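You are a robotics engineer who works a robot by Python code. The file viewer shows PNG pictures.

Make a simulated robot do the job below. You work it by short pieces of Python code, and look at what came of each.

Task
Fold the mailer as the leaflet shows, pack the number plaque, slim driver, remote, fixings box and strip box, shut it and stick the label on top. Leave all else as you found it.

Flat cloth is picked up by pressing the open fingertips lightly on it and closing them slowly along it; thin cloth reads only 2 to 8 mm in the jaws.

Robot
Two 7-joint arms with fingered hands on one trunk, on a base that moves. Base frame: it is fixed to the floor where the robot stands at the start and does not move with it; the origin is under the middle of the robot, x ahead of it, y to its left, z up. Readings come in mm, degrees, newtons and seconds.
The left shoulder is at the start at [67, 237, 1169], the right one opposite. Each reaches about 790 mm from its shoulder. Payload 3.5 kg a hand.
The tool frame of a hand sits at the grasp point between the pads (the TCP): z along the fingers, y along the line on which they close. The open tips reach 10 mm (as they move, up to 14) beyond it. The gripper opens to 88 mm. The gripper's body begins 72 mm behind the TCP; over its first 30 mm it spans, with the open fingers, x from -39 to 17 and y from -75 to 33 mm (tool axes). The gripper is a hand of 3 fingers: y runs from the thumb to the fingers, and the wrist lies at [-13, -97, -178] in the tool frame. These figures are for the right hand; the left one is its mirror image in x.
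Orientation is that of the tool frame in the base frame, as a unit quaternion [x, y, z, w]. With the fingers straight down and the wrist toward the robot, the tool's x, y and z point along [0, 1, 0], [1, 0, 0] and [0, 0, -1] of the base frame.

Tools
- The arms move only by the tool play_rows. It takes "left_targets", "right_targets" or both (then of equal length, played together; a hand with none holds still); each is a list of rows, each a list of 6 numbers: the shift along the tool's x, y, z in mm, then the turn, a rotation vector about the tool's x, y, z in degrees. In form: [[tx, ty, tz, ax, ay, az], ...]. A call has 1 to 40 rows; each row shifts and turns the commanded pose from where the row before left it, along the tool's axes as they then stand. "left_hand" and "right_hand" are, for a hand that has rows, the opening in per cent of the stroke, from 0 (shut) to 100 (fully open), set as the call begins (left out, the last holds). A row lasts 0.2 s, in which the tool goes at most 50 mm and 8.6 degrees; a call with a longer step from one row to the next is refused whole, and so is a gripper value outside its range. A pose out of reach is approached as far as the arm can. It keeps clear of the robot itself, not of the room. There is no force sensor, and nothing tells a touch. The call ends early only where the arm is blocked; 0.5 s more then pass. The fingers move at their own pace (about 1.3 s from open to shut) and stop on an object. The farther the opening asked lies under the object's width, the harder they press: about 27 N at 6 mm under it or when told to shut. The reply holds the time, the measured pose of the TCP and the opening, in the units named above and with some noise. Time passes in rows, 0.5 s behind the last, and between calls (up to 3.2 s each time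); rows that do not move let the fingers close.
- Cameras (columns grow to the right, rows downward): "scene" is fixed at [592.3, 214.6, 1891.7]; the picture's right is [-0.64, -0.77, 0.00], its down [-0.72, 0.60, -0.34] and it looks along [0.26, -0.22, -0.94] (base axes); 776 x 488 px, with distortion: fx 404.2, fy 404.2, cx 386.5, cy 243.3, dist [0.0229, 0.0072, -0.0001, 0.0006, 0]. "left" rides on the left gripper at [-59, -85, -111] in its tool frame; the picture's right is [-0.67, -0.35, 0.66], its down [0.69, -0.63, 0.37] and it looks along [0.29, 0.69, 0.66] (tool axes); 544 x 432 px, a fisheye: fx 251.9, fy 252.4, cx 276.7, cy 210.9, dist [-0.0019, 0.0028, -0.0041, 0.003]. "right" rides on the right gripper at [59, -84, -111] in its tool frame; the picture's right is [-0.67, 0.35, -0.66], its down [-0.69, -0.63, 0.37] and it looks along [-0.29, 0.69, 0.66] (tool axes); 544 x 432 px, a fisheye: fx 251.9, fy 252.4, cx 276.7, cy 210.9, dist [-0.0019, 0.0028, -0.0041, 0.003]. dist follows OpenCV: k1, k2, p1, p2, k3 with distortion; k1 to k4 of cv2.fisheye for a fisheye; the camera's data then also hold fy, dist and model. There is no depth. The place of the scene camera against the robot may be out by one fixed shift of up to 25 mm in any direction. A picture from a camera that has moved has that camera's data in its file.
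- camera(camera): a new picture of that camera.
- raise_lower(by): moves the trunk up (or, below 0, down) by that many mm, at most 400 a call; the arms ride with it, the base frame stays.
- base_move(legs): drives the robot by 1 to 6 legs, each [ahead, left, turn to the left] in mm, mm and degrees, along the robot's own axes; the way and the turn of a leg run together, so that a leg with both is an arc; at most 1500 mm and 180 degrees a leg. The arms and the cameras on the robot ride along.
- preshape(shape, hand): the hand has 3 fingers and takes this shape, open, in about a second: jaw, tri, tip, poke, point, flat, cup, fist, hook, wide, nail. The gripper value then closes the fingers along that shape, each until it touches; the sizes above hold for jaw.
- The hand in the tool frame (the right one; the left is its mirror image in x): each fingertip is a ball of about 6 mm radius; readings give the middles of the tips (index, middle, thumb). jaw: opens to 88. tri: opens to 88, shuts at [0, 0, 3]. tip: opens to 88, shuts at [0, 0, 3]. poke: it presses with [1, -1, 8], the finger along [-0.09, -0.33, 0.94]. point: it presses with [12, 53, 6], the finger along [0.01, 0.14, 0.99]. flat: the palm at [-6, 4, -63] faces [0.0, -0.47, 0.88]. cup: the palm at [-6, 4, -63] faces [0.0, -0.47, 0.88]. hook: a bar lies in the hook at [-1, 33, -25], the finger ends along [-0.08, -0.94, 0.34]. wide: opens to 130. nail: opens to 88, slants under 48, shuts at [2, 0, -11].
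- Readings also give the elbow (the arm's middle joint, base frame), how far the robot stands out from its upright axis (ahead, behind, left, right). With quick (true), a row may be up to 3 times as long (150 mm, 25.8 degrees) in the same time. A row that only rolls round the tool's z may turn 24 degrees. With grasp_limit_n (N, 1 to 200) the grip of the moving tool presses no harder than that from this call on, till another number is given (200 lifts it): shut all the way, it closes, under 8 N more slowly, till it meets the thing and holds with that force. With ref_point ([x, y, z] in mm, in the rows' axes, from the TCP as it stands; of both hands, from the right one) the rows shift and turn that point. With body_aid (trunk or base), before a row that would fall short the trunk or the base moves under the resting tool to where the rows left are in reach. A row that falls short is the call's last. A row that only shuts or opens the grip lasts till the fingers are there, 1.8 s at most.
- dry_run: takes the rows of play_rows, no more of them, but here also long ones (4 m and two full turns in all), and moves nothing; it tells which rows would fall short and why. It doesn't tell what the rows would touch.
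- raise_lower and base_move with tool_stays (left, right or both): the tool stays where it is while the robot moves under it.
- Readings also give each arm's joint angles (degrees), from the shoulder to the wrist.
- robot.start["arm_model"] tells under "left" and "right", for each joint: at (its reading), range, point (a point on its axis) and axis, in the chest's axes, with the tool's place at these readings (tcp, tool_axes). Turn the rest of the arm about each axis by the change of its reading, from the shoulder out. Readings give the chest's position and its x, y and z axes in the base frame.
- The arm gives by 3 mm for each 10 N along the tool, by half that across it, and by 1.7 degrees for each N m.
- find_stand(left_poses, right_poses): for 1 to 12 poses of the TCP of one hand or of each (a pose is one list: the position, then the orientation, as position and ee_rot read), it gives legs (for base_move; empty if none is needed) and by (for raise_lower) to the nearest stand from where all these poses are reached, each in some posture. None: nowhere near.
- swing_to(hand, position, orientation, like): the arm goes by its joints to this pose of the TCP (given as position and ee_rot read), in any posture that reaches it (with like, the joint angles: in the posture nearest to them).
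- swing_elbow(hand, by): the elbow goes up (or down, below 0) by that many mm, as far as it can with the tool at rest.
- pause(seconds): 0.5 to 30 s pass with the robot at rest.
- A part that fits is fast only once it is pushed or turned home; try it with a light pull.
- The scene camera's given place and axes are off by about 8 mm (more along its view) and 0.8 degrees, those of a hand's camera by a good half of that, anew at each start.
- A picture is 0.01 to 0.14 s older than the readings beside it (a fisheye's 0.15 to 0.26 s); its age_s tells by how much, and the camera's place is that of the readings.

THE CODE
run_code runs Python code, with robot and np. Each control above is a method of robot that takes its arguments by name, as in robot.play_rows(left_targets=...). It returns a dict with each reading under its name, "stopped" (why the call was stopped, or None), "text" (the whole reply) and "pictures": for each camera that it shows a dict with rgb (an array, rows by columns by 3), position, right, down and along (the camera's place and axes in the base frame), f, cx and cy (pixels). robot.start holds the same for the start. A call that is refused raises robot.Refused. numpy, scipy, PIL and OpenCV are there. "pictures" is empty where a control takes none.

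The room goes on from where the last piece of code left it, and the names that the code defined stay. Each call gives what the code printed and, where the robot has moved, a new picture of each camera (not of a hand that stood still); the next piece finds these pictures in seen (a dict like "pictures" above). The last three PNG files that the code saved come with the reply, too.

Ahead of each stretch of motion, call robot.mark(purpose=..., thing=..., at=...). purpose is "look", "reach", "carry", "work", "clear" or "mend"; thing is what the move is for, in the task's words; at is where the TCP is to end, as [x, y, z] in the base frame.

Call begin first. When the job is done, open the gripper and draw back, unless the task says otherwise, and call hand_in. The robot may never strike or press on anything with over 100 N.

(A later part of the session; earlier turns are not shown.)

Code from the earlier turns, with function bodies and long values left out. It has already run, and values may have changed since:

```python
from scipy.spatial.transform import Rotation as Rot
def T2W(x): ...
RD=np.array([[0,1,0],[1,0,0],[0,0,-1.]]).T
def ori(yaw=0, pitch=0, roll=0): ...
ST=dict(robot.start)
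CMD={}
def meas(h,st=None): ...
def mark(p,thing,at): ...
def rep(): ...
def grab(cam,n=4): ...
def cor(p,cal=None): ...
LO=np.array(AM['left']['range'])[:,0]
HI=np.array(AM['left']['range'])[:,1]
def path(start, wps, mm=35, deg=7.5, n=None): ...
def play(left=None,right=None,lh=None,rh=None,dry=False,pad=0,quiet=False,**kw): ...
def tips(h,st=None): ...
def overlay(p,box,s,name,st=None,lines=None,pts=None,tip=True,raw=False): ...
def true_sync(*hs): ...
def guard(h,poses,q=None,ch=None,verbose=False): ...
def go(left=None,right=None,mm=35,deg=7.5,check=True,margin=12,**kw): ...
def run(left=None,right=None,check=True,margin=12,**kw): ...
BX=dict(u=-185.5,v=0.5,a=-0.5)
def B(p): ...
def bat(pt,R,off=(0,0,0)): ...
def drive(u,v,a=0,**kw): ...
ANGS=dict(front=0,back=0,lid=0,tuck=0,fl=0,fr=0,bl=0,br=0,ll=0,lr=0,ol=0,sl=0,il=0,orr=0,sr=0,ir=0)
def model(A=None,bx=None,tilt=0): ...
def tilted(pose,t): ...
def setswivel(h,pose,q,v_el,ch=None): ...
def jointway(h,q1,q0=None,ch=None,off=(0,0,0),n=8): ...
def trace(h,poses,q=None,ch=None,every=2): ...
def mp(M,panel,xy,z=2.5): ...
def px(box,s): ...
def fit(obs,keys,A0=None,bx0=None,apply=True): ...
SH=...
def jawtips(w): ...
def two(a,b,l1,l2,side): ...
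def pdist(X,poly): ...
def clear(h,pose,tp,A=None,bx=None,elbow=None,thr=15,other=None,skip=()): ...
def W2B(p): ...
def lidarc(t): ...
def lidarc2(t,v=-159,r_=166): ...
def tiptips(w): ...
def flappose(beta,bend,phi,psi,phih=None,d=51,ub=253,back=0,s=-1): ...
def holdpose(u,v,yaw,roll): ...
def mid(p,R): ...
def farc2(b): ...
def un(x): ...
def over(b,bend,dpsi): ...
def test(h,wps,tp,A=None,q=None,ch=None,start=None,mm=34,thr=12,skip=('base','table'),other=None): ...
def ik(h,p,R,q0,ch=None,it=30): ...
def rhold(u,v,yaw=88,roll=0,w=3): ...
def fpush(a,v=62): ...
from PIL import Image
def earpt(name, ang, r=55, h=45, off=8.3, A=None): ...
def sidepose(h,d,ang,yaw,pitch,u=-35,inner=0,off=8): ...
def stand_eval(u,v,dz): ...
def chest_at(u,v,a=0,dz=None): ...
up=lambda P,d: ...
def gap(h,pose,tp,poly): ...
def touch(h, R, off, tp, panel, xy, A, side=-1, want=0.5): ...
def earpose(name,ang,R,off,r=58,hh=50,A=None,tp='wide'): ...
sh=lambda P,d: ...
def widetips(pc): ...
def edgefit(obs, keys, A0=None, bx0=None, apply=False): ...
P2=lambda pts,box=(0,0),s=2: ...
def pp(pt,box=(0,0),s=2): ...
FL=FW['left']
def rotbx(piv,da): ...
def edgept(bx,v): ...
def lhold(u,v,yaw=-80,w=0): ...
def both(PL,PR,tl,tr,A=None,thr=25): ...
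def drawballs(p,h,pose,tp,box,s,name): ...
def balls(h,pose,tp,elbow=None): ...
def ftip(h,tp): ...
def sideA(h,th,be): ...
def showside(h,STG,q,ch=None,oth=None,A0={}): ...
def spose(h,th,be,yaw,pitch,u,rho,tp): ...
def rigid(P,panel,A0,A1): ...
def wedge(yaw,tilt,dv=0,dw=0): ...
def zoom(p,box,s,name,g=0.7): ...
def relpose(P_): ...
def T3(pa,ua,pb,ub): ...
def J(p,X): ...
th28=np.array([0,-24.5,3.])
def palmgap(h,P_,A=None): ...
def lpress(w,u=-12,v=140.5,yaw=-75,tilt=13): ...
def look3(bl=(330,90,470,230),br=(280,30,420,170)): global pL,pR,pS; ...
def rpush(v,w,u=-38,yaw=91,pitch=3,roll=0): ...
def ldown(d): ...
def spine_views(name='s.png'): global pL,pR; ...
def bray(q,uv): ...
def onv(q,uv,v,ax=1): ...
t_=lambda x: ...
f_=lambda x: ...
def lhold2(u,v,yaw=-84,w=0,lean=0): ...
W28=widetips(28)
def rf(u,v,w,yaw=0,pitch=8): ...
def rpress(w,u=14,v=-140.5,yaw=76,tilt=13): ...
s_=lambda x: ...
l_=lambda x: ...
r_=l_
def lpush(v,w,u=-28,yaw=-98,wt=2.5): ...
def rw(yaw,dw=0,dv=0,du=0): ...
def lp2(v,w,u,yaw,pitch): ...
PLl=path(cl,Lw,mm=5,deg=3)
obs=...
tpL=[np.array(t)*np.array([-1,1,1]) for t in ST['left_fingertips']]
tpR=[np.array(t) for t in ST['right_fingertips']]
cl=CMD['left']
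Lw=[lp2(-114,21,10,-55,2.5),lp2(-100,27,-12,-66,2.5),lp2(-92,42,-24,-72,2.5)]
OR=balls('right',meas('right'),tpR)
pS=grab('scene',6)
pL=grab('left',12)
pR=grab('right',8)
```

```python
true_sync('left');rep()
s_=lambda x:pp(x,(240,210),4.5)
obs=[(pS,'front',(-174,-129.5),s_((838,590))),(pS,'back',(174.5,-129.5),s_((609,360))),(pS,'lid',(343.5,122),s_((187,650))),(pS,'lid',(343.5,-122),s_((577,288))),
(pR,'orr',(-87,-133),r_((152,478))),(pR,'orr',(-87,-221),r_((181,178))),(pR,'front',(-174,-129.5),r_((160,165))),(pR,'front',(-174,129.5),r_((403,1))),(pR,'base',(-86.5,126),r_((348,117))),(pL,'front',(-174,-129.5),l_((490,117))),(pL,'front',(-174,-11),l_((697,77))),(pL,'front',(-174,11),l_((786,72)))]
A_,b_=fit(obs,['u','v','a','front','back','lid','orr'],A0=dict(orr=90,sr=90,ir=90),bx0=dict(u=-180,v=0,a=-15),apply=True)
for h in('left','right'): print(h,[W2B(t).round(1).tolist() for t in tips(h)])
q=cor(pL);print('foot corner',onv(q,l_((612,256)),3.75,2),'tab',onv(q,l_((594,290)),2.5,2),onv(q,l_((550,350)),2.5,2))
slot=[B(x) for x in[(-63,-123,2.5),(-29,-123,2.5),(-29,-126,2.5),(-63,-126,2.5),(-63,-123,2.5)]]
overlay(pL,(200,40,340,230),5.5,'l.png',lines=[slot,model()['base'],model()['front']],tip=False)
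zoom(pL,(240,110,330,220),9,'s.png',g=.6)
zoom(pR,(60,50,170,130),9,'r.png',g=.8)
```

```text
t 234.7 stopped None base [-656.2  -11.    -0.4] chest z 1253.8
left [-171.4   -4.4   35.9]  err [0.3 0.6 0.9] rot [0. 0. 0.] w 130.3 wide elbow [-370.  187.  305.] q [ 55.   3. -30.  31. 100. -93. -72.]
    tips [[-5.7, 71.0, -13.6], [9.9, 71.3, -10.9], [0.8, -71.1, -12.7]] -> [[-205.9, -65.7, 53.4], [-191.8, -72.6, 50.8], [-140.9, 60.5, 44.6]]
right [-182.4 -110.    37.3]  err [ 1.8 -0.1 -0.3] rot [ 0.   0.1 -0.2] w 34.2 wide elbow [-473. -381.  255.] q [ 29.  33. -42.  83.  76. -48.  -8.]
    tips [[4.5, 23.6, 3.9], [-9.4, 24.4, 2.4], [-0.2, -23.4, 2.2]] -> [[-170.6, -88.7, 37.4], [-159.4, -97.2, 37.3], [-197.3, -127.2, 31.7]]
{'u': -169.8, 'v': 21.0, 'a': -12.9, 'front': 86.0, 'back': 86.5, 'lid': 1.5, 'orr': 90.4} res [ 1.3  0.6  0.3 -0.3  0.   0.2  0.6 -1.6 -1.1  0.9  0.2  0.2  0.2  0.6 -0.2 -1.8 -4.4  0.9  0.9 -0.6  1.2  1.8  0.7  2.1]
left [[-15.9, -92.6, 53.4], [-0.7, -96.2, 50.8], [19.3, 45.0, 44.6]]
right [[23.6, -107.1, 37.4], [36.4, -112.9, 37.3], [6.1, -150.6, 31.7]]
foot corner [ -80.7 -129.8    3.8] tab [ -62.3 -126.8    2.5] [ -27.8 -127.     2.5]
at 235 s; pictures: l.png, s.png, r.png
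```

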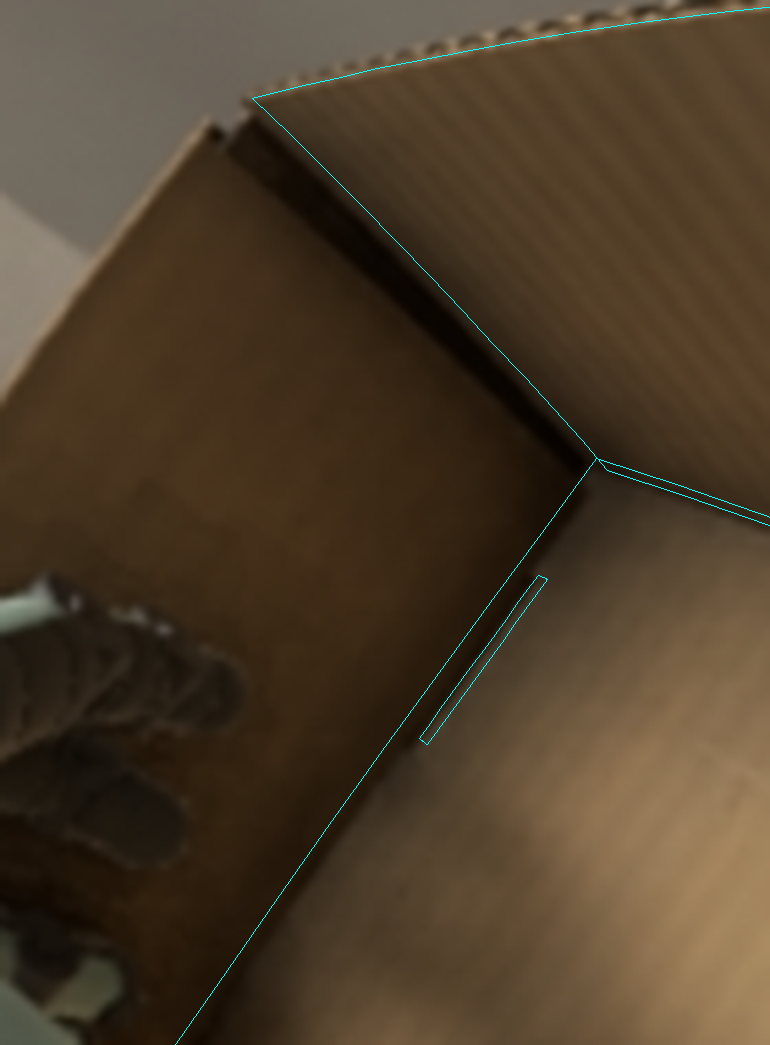

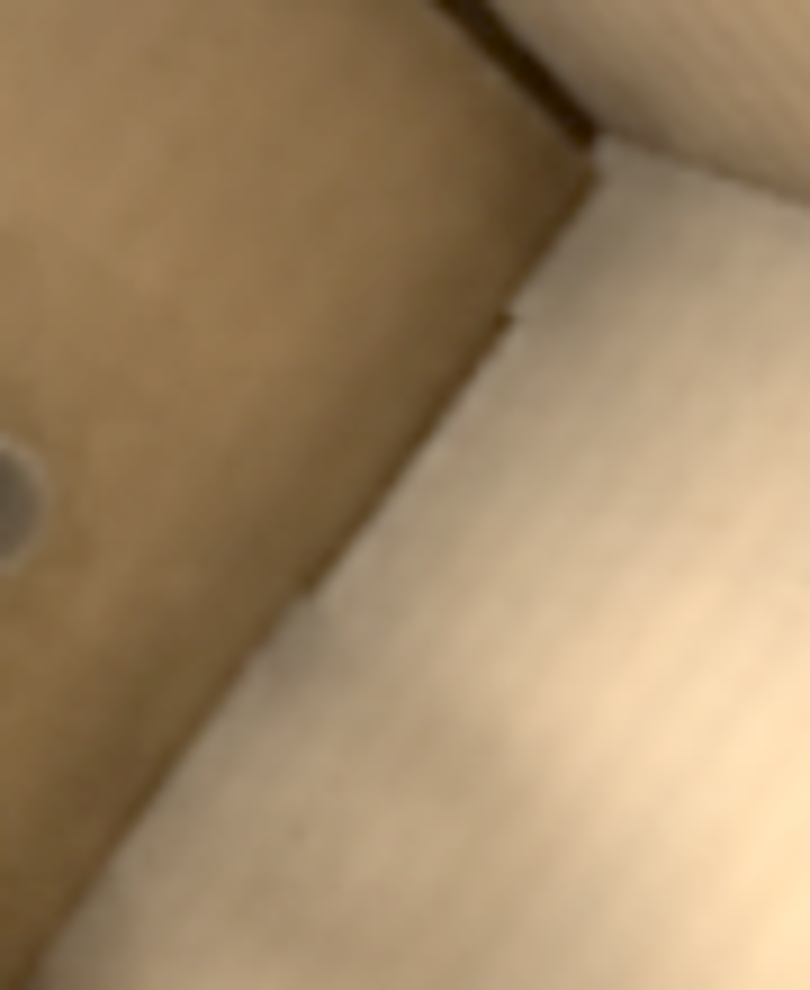

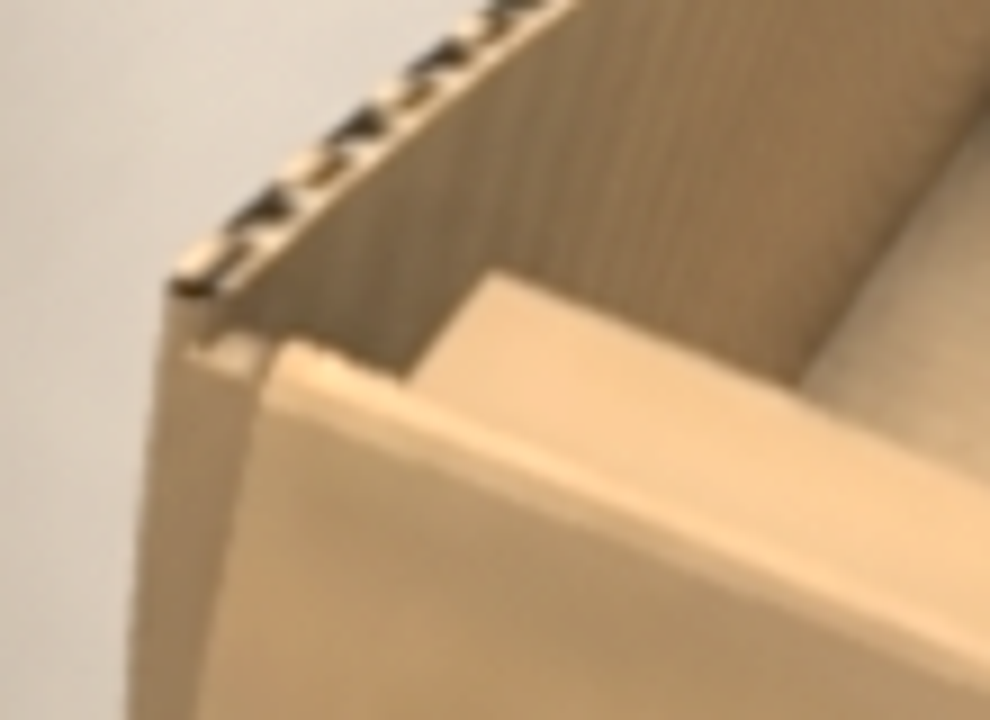

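```python
ANGS.update(ol=90,sl=84,il=96,orr=90,sr=90,ir=90)
cl=CMD['left'];l1=(cl[0]+[-14,2,40],cl[1]);l2=(np.array([-215,20,112.]),ori(-100,2));l3=(np.array([-262,130,140.]),ori(-45,5))
test('left',[l1,l2,l3],'wide',thr=14,mm=12,other=balls('right',meas('right'),W28))
g0=bat([15,-129.2,40],ori(88,5));cr=CMD['right']
test('right',[g0],W28,thr=8,mm=5);print(clear('right',g0,widetips(8),thr=5))
for nm,(u,v,yaw,pit) in dict(remote=(377,200,8,20),strip=(362,345,25,20),fix=(127,-408,0,0)).items():
    h='right' if v<0 else 'left';R=ori(yaw,pit)
    Rw_=np.array([np.ravel(T2W(e))-np.ravel(T2W(np.zeros(3))) for e in R.T]).T
    r=robot.find_stand(**{h+'_poses':[list(map(float,np.r_[np.ravel(T2W([u,v,10])),Rot.from_matrix(Rw_).as_quat()]))]});print(nm,r.get('legs'),r.get('by'))
```

```text
19 rows {'wrist/lid': 1, 'wrist/tuck': 12}
left clear {'block': 619, 'wall': -3, 'table': 258, 'lim': 22} e 0.000 end q [ 10.  29. -20. 121.  64. -86.  17.] elbow [-558.  368.  213.] wrist [-332.  218.  309.]
4 rows {'middle/br': 5, 'palm/orr': 5, 'palm/ir': 6, 'middle/ir': 8, 'thumbbase/orr': 8}
right clear {'block': 75, 'wall': 592, 'table': 283, 'lim': 55} e 0.000 end q [ 37.  32. -46.  75.  96. -59. -37.] elbow [-437. -370.  272.] wrist [-200. -220.  209.]
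{'index/br': -4, 'middle/br': -3, 'thumb/orr': 1, 'index/ir': 1, 'middle/ir': 1}
remote [[225.0, 75.0, 0.0], [0.0, 0.0, -30.0]] -200.0
strip [[225.0, 75.0, 0.0], [0.0, 0.0, -30.0]] -200.0
fix [[150.0, 0.0, 0.0]] -200.0
at 235 s; pictures: scene
```

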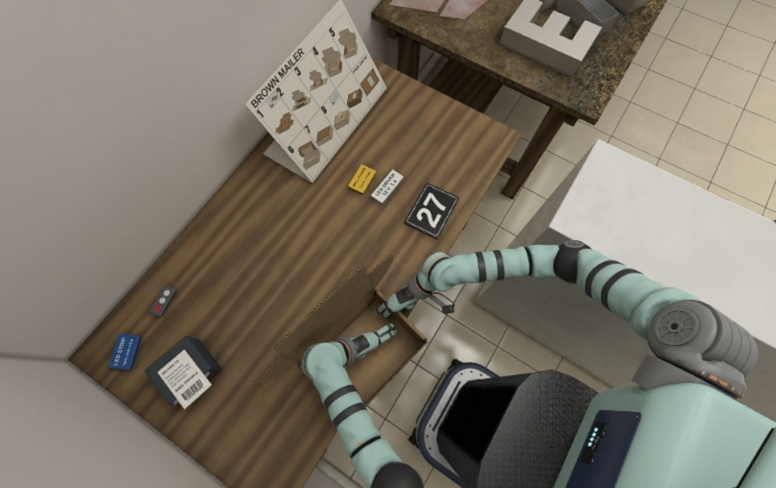

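```python
pS=grab('scene',8);pL=grab('left',4);pR=grab('right',4)
zoom(pS,(0,0,776,488),2,'s.png')
Image.fromarray(pL['rgb']).resize((1088,864),Image.LANCZOS).save('l.png')
Image.fromarray(pR['rgb']).resize((1088,864),Image.LANCZOS).save('r.png')
rep()
```

```text
t 234.7 stopped None base [-656.2  -11.    -0.4] chest z 1253.8
left [-171.4   -4.4   35.9]  err [0.3 0.6 0.9] rot [0. 0. 0.] w 130.3 wide elbow [-370.  187.  305.] q [ 55.   3. -30.  31. 100. -93. -72.]
    tips [[-5.7, 71.0, -13.6], [9.9, 71.3, -10.9], [0.8, -71.1, -12.7]] -> [[-205.9, -65.7, 53.4], [-191.8, -72.6, 50.8], [-140.9, 60.5, 44.6]]
right [-182.4 -110.    37.3]  err [ 1.8 -0.1 -0.3] rot [ 0.   0.1 -0.2] w 34.2 wide elbow [-473. -381.  255.] q [ 29.  33. -42.  83.  76. -48.  -8.]
    tips [[4.5, 23.6, 3.9], [-9.4, 24.4, 2.4], [-0.2, -23.4, 2.2]] -> [[-170.6, -88.7, 37.4], [-159.4, -97.2, 37.3], [-197.3, -127.2, 31.7]]
at 235 s; pictures: s.png, l.png, r.png
```

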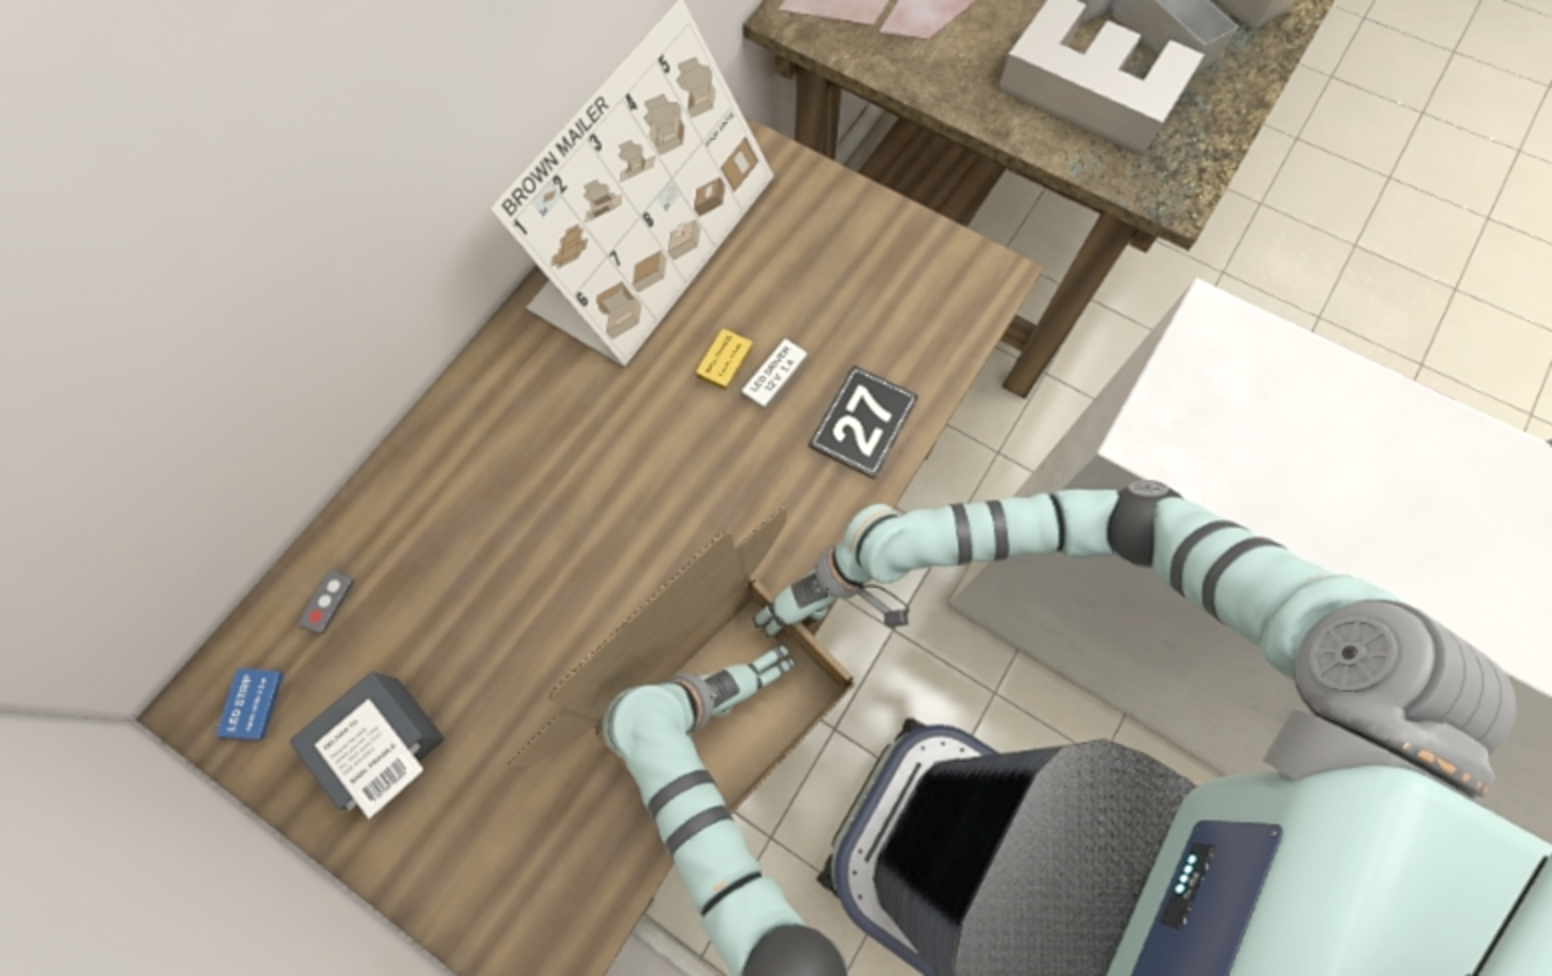

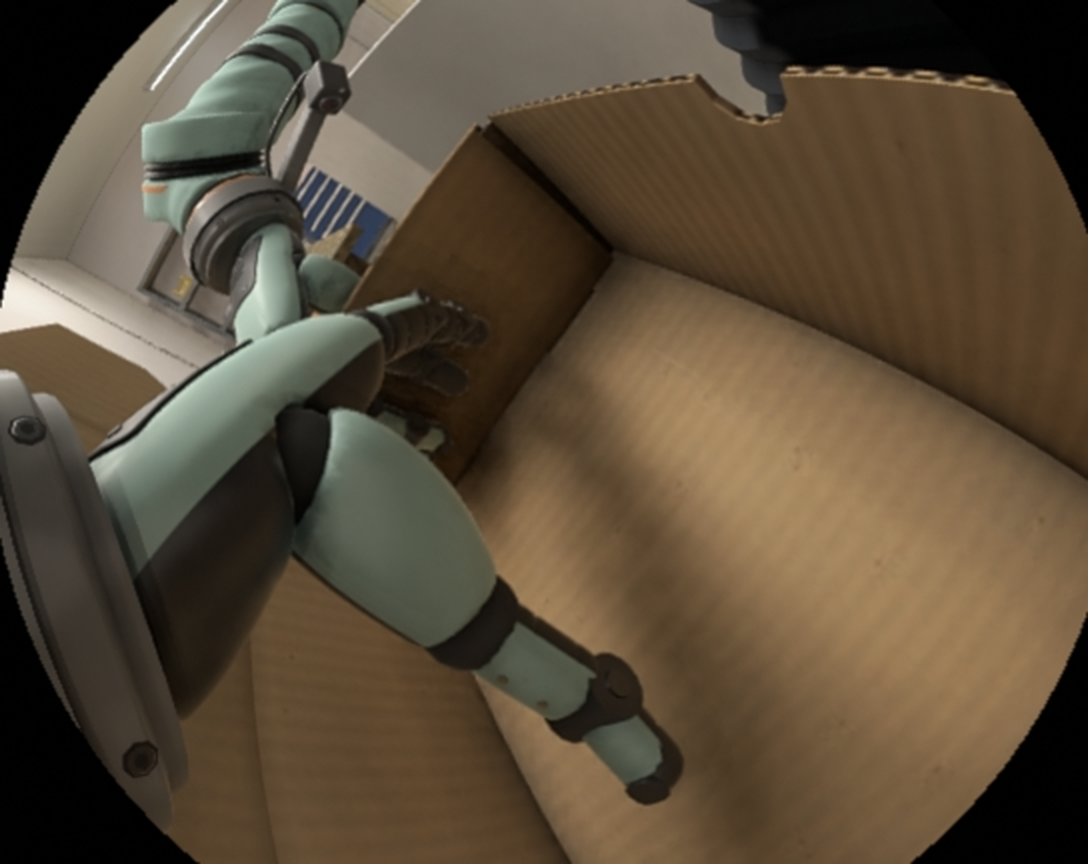

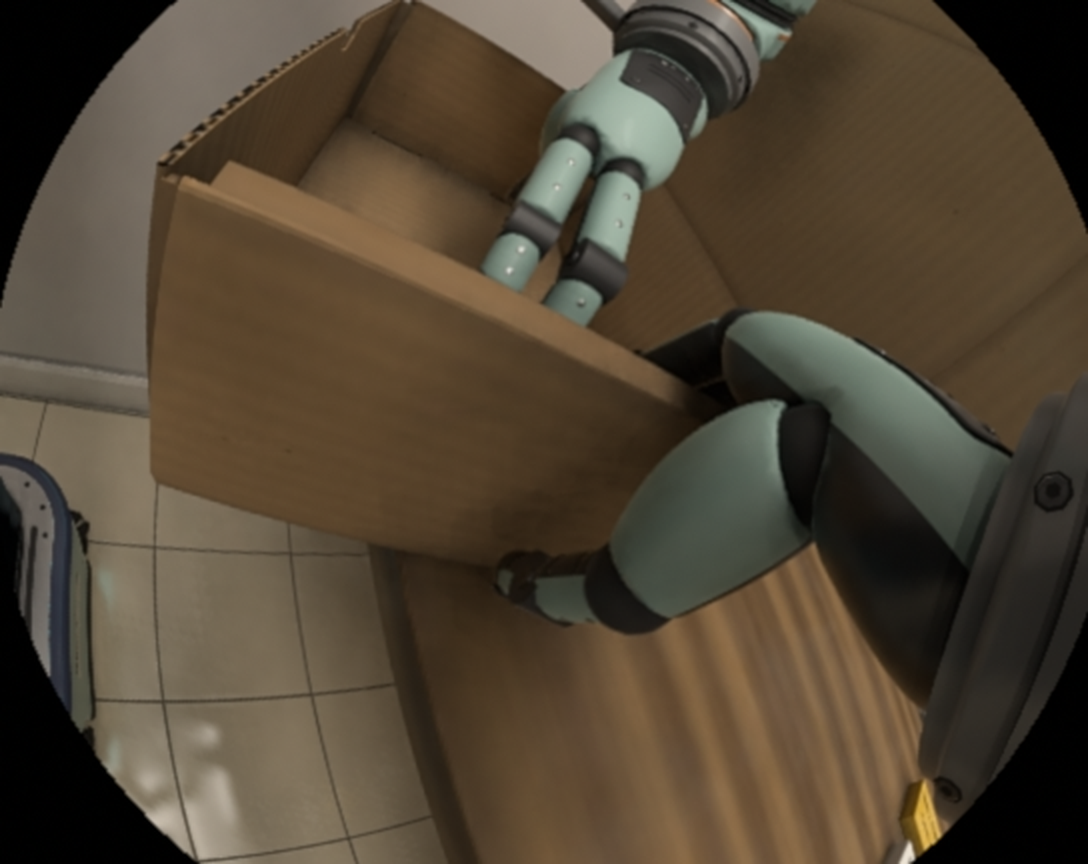

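```python
def ypr(R):
    # inverse of ori
    M=R@RD.T;a=Rot.from_matrix(M).as_euler('ZYX',degrees=True);return np.round([a[0],-a[1],a[2]],1)
for n,P_ in(('cmdL',CMD['left']),('l1',l1),('l2',l2),('l3',l3),('cmdR',CMD['right']),('g0',g0)): print(n,P_[0].round(1),ypr(P_[1]))
print(ori(0,0,0));print(LO,HI)
for e in[(-235,60,150,-70,0),(-215,90,160,-60,0),(-215,120,170,-45,0),(-200,140,190,-45,10),(-200,170,190,-30,0)]:
    l3n=(np.array(e[:3],float),ori(e[3],e[4]));print(e);test('left',[l1,l2,l3n],'wide',mm=30,thr=20)
```

```text
cmdL [-171.7   -5.    34.9] [-114.6    3.2    0.4]
l1 [-185.7   -3.    74.9] [-114.6    3.2    0.4]
l2 [-215.   20.  112.] [-100.    2.    0.]
l3 [-262.  130.  140.] [-45.   5.   0.]
cmdR [-184.1 -109.8   37.5] [49.5  8.4  7.1]
g0 [-183.9 -108.3   40. ] [75.1  5.   0. ]
[[ 0.  1.  0.]
 [ 1.  0.  0.]
 [ 0.  0. -1.]]
[ -66.  -23. -147.    2. -164. -164. -172.] [170. 147. 147. 144. 164. 164. 172.]
(-235, 60, 150, -70, 0)
8 rows {'wrist/lid': 7, 'wrist/tuck': 12, 'middle/fr': 17}
left clear {'block': 632, 'wall': 26, 'table': 258, 'lim': 29} e 0.001 end q [ 30.  27. -30. 105.  82. -93.   5.] elbow [-461.  338.  243.] wrist [-256.  155.  328.]
(-215, 90, 160, -60, 0)
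9 rows {'wrist/lid': 7, 'wrist/tuck': 12, 'middle/fr': 17}
left clear {'block': 633, 'wall': 12, 'table': 258, 'lim': 29} e 0.000 end q [ 29.  29. -26. 106.  79. -92.  11.] elbow [-464.  352.  248.] wrist [-252.  180.  338.]
(-215, 120, 170, -45, 0)
11 rows {'wrist/lid': 7, 'wrist/tuck': 12, 'middle/fr': 17}
left clear {'block': 633, 'wall': -1, 'table': 258, 'lim': 29} e 0.000 end q [ 25.  31. -24. 113.  72. -94.  27.] elbow [-482.  367.  244.] wrist [-275.  198.  348.]
(-200, 140, 190, -45, 10)
11 rows {'wrist/lid': 7, 'wrist/tuck': 12, 'middle/fr': 17}
left clear {'block': 633, 'wall': -8, 'table': 258, 'lim': 29} e 0.000 end q [ 20.  31. -15. 114.  72. -85.  15.] elbow [-507.  373.  235.] wrist [-280.  238.  348.]
(-200, 170, 190, -30, 0)
13 rows {'wrist/lid': 7, 'wrist/tuck': 12, 'middle/fr': 17}
left clear {'block': 633, 'wall': -22, 'table': 258, 'lim': 28} e 0.000 end q [ 24.  35. -19. 115.  69. -97.  40.] elbow [-489.  387.  253.] wrist [-278.  229.  368.]
at 235 s; pictures: none, as the robot has not moved
```

```python
l3=(np.array([-238,55,150.]),ori(-72,3))
PL=path(CMD['left'],[l1+(22,),l2,l3],mm=30);PR=[CMD['right']]*2+path(CMD['right'],[g0],n=len(PL)-2)
print(len(PL),len(PR));both(PL,PR,'wide',W28)
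for p_ in PR[1:]: print(clear('right',p_,W28,thr=8,skip=('base','table')))
guard('left',PL);qr=guard('right',PR)[1];play(PL,PR,dry=True)
# after base move
ch=chest_at(-532,-35,0)
d=np.array([124.2,-24,0]);g1=sh(g0,d)
bx1=dict(u=-75,v=-35,a=0,t=0)
g2=(np.array([-75+15,-35-129.2,40]),ori(88,5))
trace('right',path(g1,[g2],mm=15),q=qr,ch=ch,every=1)
```

```text
8 8
hands (20, 0, 'middle', 'index')
{'middle/br': 3, 'palm/orr': 4, 'palm/ir': 6, 'middle/ir': 4}
{'middle/br': 5, 'palm/orr': 5, 'palm/ir': 6, 'middle/ir': 7}
{'middle/br': 6, 'palm/orr': 5, 'palm/ir': 6}
{'middle/br': 7, 'palm/orr': 6, 'palm/ir': 6}
{'palm/orr': 6, 'palm/ir': 6}
{'palm/orr': 7, 'palm/ir': 7}
{'palm/orr': 8, 'thumbbase/orr': 8, 'palm/ir': 7}
left clear {'block': 627, 'wall': 27, 'table': 258, 'lim': 28} e 0.000 end q [ 28.  26. -28. 106.  83. -90.   0.] elbow [-468.  338.  238.] wrist [-259.  160.  323.]
right clear {'block': 70, 'wall': 592, 'table': 282, 'lim': 54} e 0.000 end q [ 37.  32. -46.  75.  96. -60. -36.] elbow [-438. -369.  271.] wrist [-200. -220.  209.]
dry 8 rows ok
   0 [ -60. -143.   40.] q [ 37.  33. -45.  73. 101. -63. -42.] el [-310. -395.  274.] wr [ -68. -255.  209.] e 0.000
   1 [ -60. -154.   40.] q [ 38.  33. -44.  70. 106. -67. -48.] el [-307. -396.  278.] wr [ -60. -266.  209.] e 0.000
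   2 [ -60. -164.   40.] q [ 39.  33. -44.  68. 110. -72. -53.] el [-303. -395.  281.] wr [ -51. -277.  209.] e 0.000
at 235 s; pictures: scene
```

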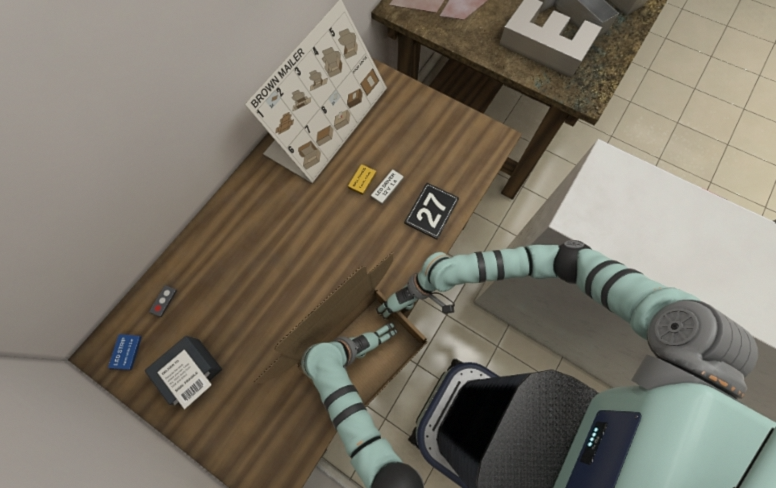

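```python
mark('reach','mailer',g0[0])
r=run(PL,PR)
look3();print(W2B(meas('right')[0]))
```

```text
left clear {'block': 627, 'wall': 27, 'table': 258, 'lim': 28} e 0.000 end q [ 28.  26. -28. 106.  83. -90.   0.] elbow [-468.  338.  238.] wrist [-259.  160.  323.]
right clear {'block': 70, 'wall': 592, 'table': 282, 'lim': 54} e 0.000 end q [ 37.  32. -46.  75.  96. -60. -36.] elbow [-438. -369.  271.] wrist [-200. -220.  209.]
dry 8 rows ok
t 237.3 stopped None base [-656.2  -11.    -0.4] chest z 1254.7
left [-238.6   54.2  150.3]  err [-0.6 -0.8  0.3] rot [ 0.1 -0.2 -0. ] w 130.3 wide elbow [-466.  343.  238.] q [ 28.  28. -30. 107.  82. -89.   1.]
    tips [[-5.0, 70.6, -11.8], [9.9, 71.3, -10.9], [0.8, -71.1, -12.7]] -> [[-221.9, -13.8, 165.7], [-207.5, -9.9, 164.9], [-260.0, 122.6, 159.3]]
right [-183.3 -107.9   40.5]  err [0.6 0.4 0.5] rot [-0.2 -0.1 -0.2] w 34.3 wide elbow [-437. -370.  269.] q [ 36.  32. -46.  76.  95. -60. -35.]
    tips [[4.5, 23.6, 3.9], [-9.4, 24.4, 2.4], [-0.2, -23.4, 2.2]] -> [[-181.4, -83.7, 38.6], [-167.8, -86.7, 40.1], [-189.1, -130.3, 36.3]]
left [[-43.1, -45.5, 165.7], [-29.9, -38.5, 164.9], [-110.6, 79.0, 159.3]]
right [[12.0, -104.7, 38.6], [25.9, -104.5, 40.1], [14.9, -151.8, 36.3]]
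[  15.5379526  -128.65679421   40.46786607]
at 237 s; pictures: scene, right, left, s.png, l.png, r.png
```

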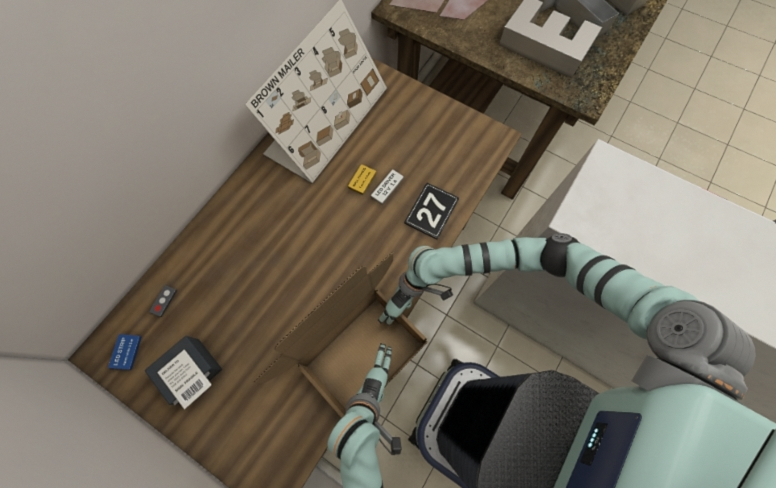

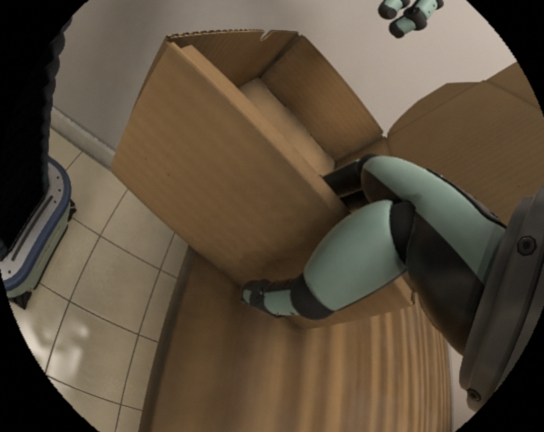

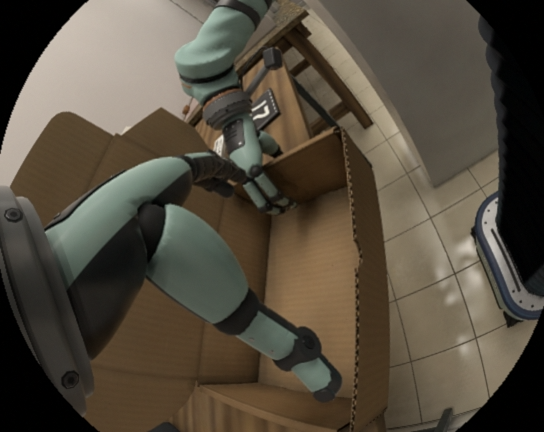

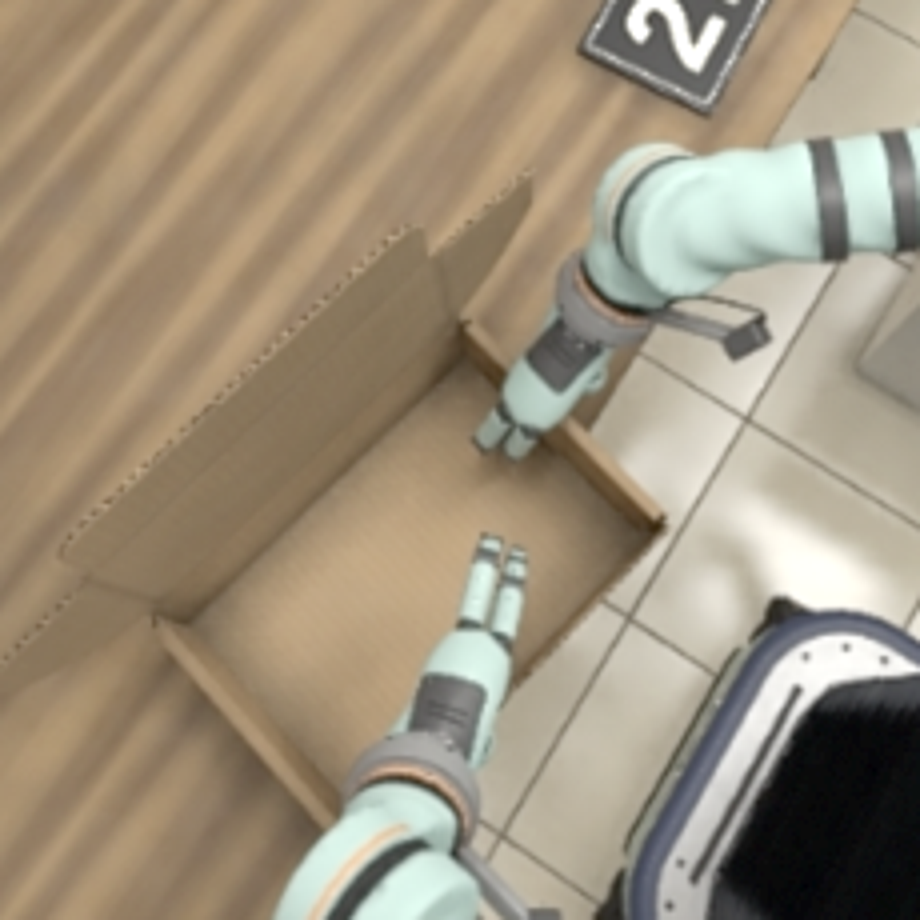

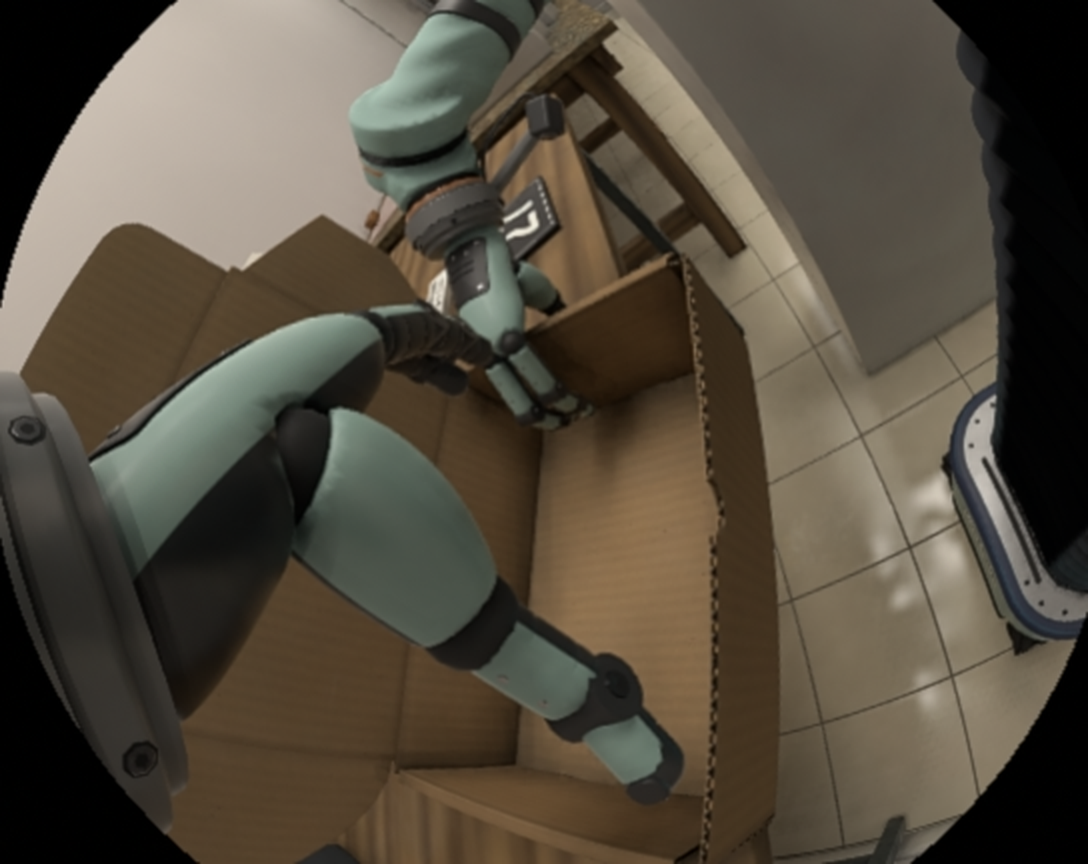

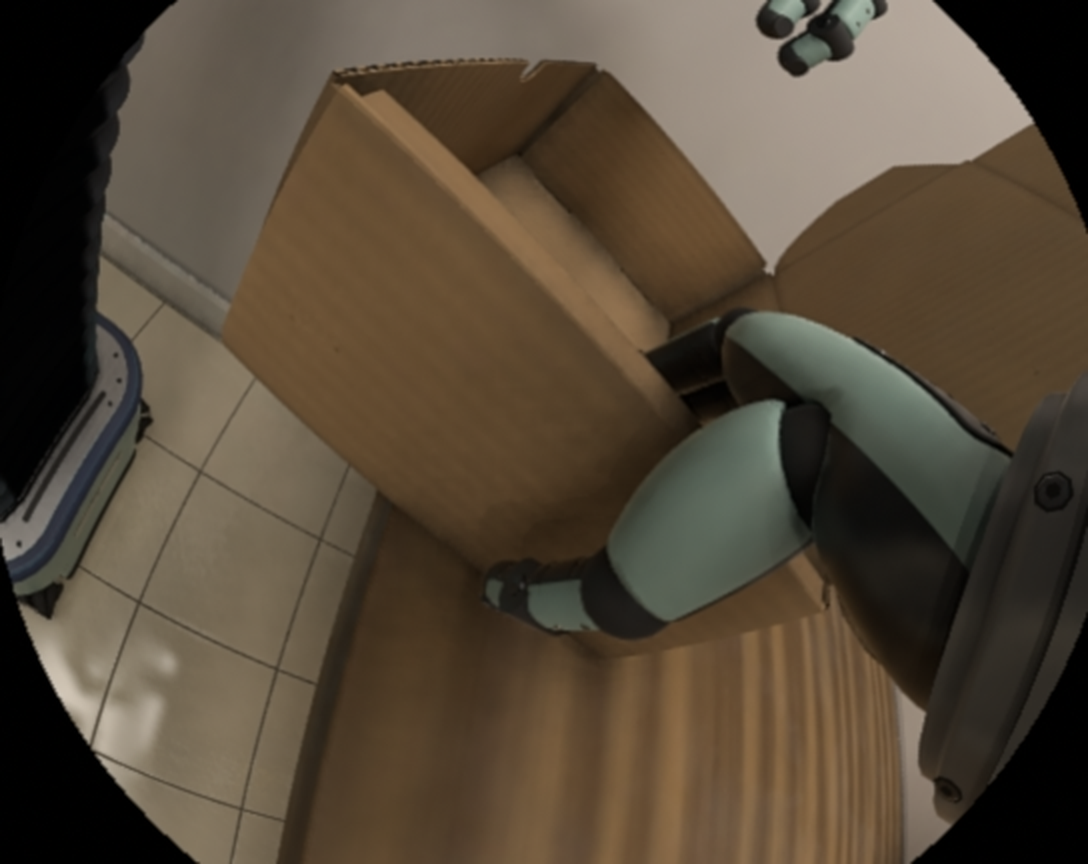

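```python
mark('carry','mailer',[-60,-164,40])
r=play(right=[CMD['right']],rh=0,grasp_limit_n=18)
print([W2B(t).round(1).tolist() for t in tips('right')])
print(r['text'][:600])
```

```text
t 238.8 stopped None base [-656.2  -11.    -0.4] chest z 1254.7
left [-238.4   54.3  150.2]  err [-0.4 -0.7  0.2] rot [ 0.1 -0.2 -0. ] w 130.3 wide elbow [-466.  343.  238.] q [ 28.  28. -30. 107.  83. -89.   1.]
    tips [[-5.0, 70.6, -11.8], [9.9, 71.3, -10.9], [0.8, -71.1, -12.7]] -> [[-221.7, -13.8, 165.6], [-207.3, -9.9, 164.8], [-259.8, 122.7, 159.2]]
right [-183.2 -108.    40.4]  err [0.7 0.3 0.4] rot [-0.3  0.1 -0.2] w 0.7 wide elbow [-437. -370.  269.] q [ 36.  32. -46.  76.  95. -60. -35.]
    tips [[4.8, 3.9, 4.6], [-9.2, 5.5, 4.2], [-0.1, -12.4, 2.5]] -> [[-186.7, -102.7, 36.1], [-172.8, -104.8, 36.6], [-186.2, -119.8, 36.9]]
[[11.0, -124.3, 36.1], [25.0, -123.3, 36.6], [15.3, -140.9, 36.9]]
clock: 238.8
left_position: [631.5, 226.3, 929.1]
left_ee_rot: [0.951, 0.309, 0.01, 0.024]
left_gripper_width: 130.3
left_shape: wide
left_fingertips: [[-5.0, 70.6, -11.8], [9.9, 71.3, -10.9], [0.8, -71.1, -12.7]]
left_joint angles: [28.3, 27.8, -30.0, 107.1, 82.6, -89.0, 1.0]
left_elbow: [326.2, 430.0, 1017.1]
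right_position: [734.3, 89.1, 819.3]
right_ee_rot: [-0.026, 0.999, 0.041, -0.001]
right_gripper_width: 0.7
right_shape: wide
right_fingertips: [[4.8, 3.9, 4.6], [-9.2, 5.5, 4.2], [-0.1, -12.4, 2.5]]
right_joint angles: [36.5, 32.3, -45.6, 76.3, 94.6, -59.7, -35.1]
right_elbow: [573.9, -
at 239 s; pictures: scene, right
```

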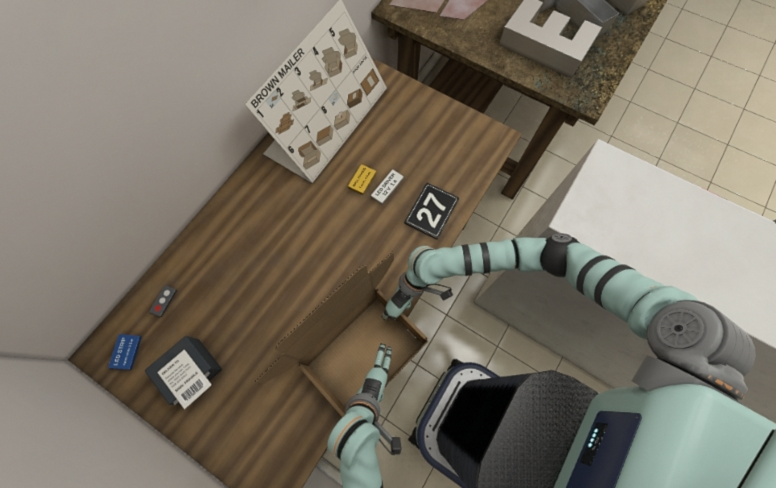

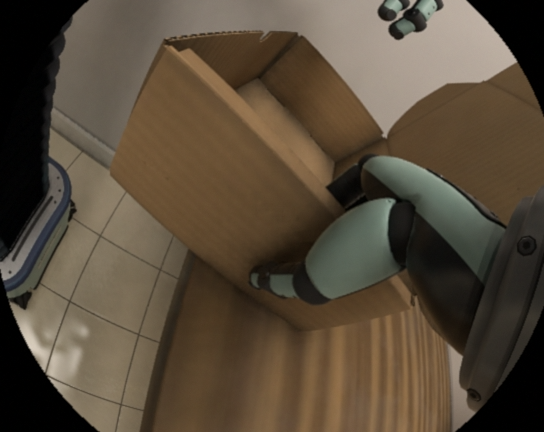

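```python
r=drive(-532,-35,0);true_sync();rep();look3()
```

```text
t 240.6 stopped None base [-527.9  -30.3    0.3] chest z 1254.5
left [-112.6   34.7  149.7]  err [-0.1  0.5  0.5] rot [0. 0. 0.] w 130.3 wide elbow [-344.  323.  242.] q [ 28.  28. -30. 107.  83. -89.   1.]
    tips [[-5.0, 70.6, -11.8], [9.9, 71.3, -10.9], [0.8, -71.1, -12.7]] -> [[-95.4, -33.3, 164.9], [-81.0, -29.3, 164.1], [-134.4, 103.0, 158.8]]
right [ -56.8 -128.    40.2]  err [-0.5 -1.2  0.3] rot [0. 0. 0.] w 0.1 wide elbow [-310. -392.  271.] q [ 37.  32. -46.  76.  95. -60. -35.]
    tips [[4.8, 3.9, 4.6], [-10.0, 8.2, 2.7], [-2.3, -10.8, 2.7]] -> [[-60.4, -122.6, 35.9], [-45.1, -122.3, 38.2], [-57.3, -138.7, 36.6]]
left [[84.6, -36.3, 164.9], [97.7, -29.2, 164.1], [16.3, 87.8, 158.8]]
right [[138.6, -115.7, 35.9], [153.5, -112.0, 38.2], [145.2, -130.7, 36.6]]
at 241 s; pictures: scene, right, left, s.png, l.png, r.png
```

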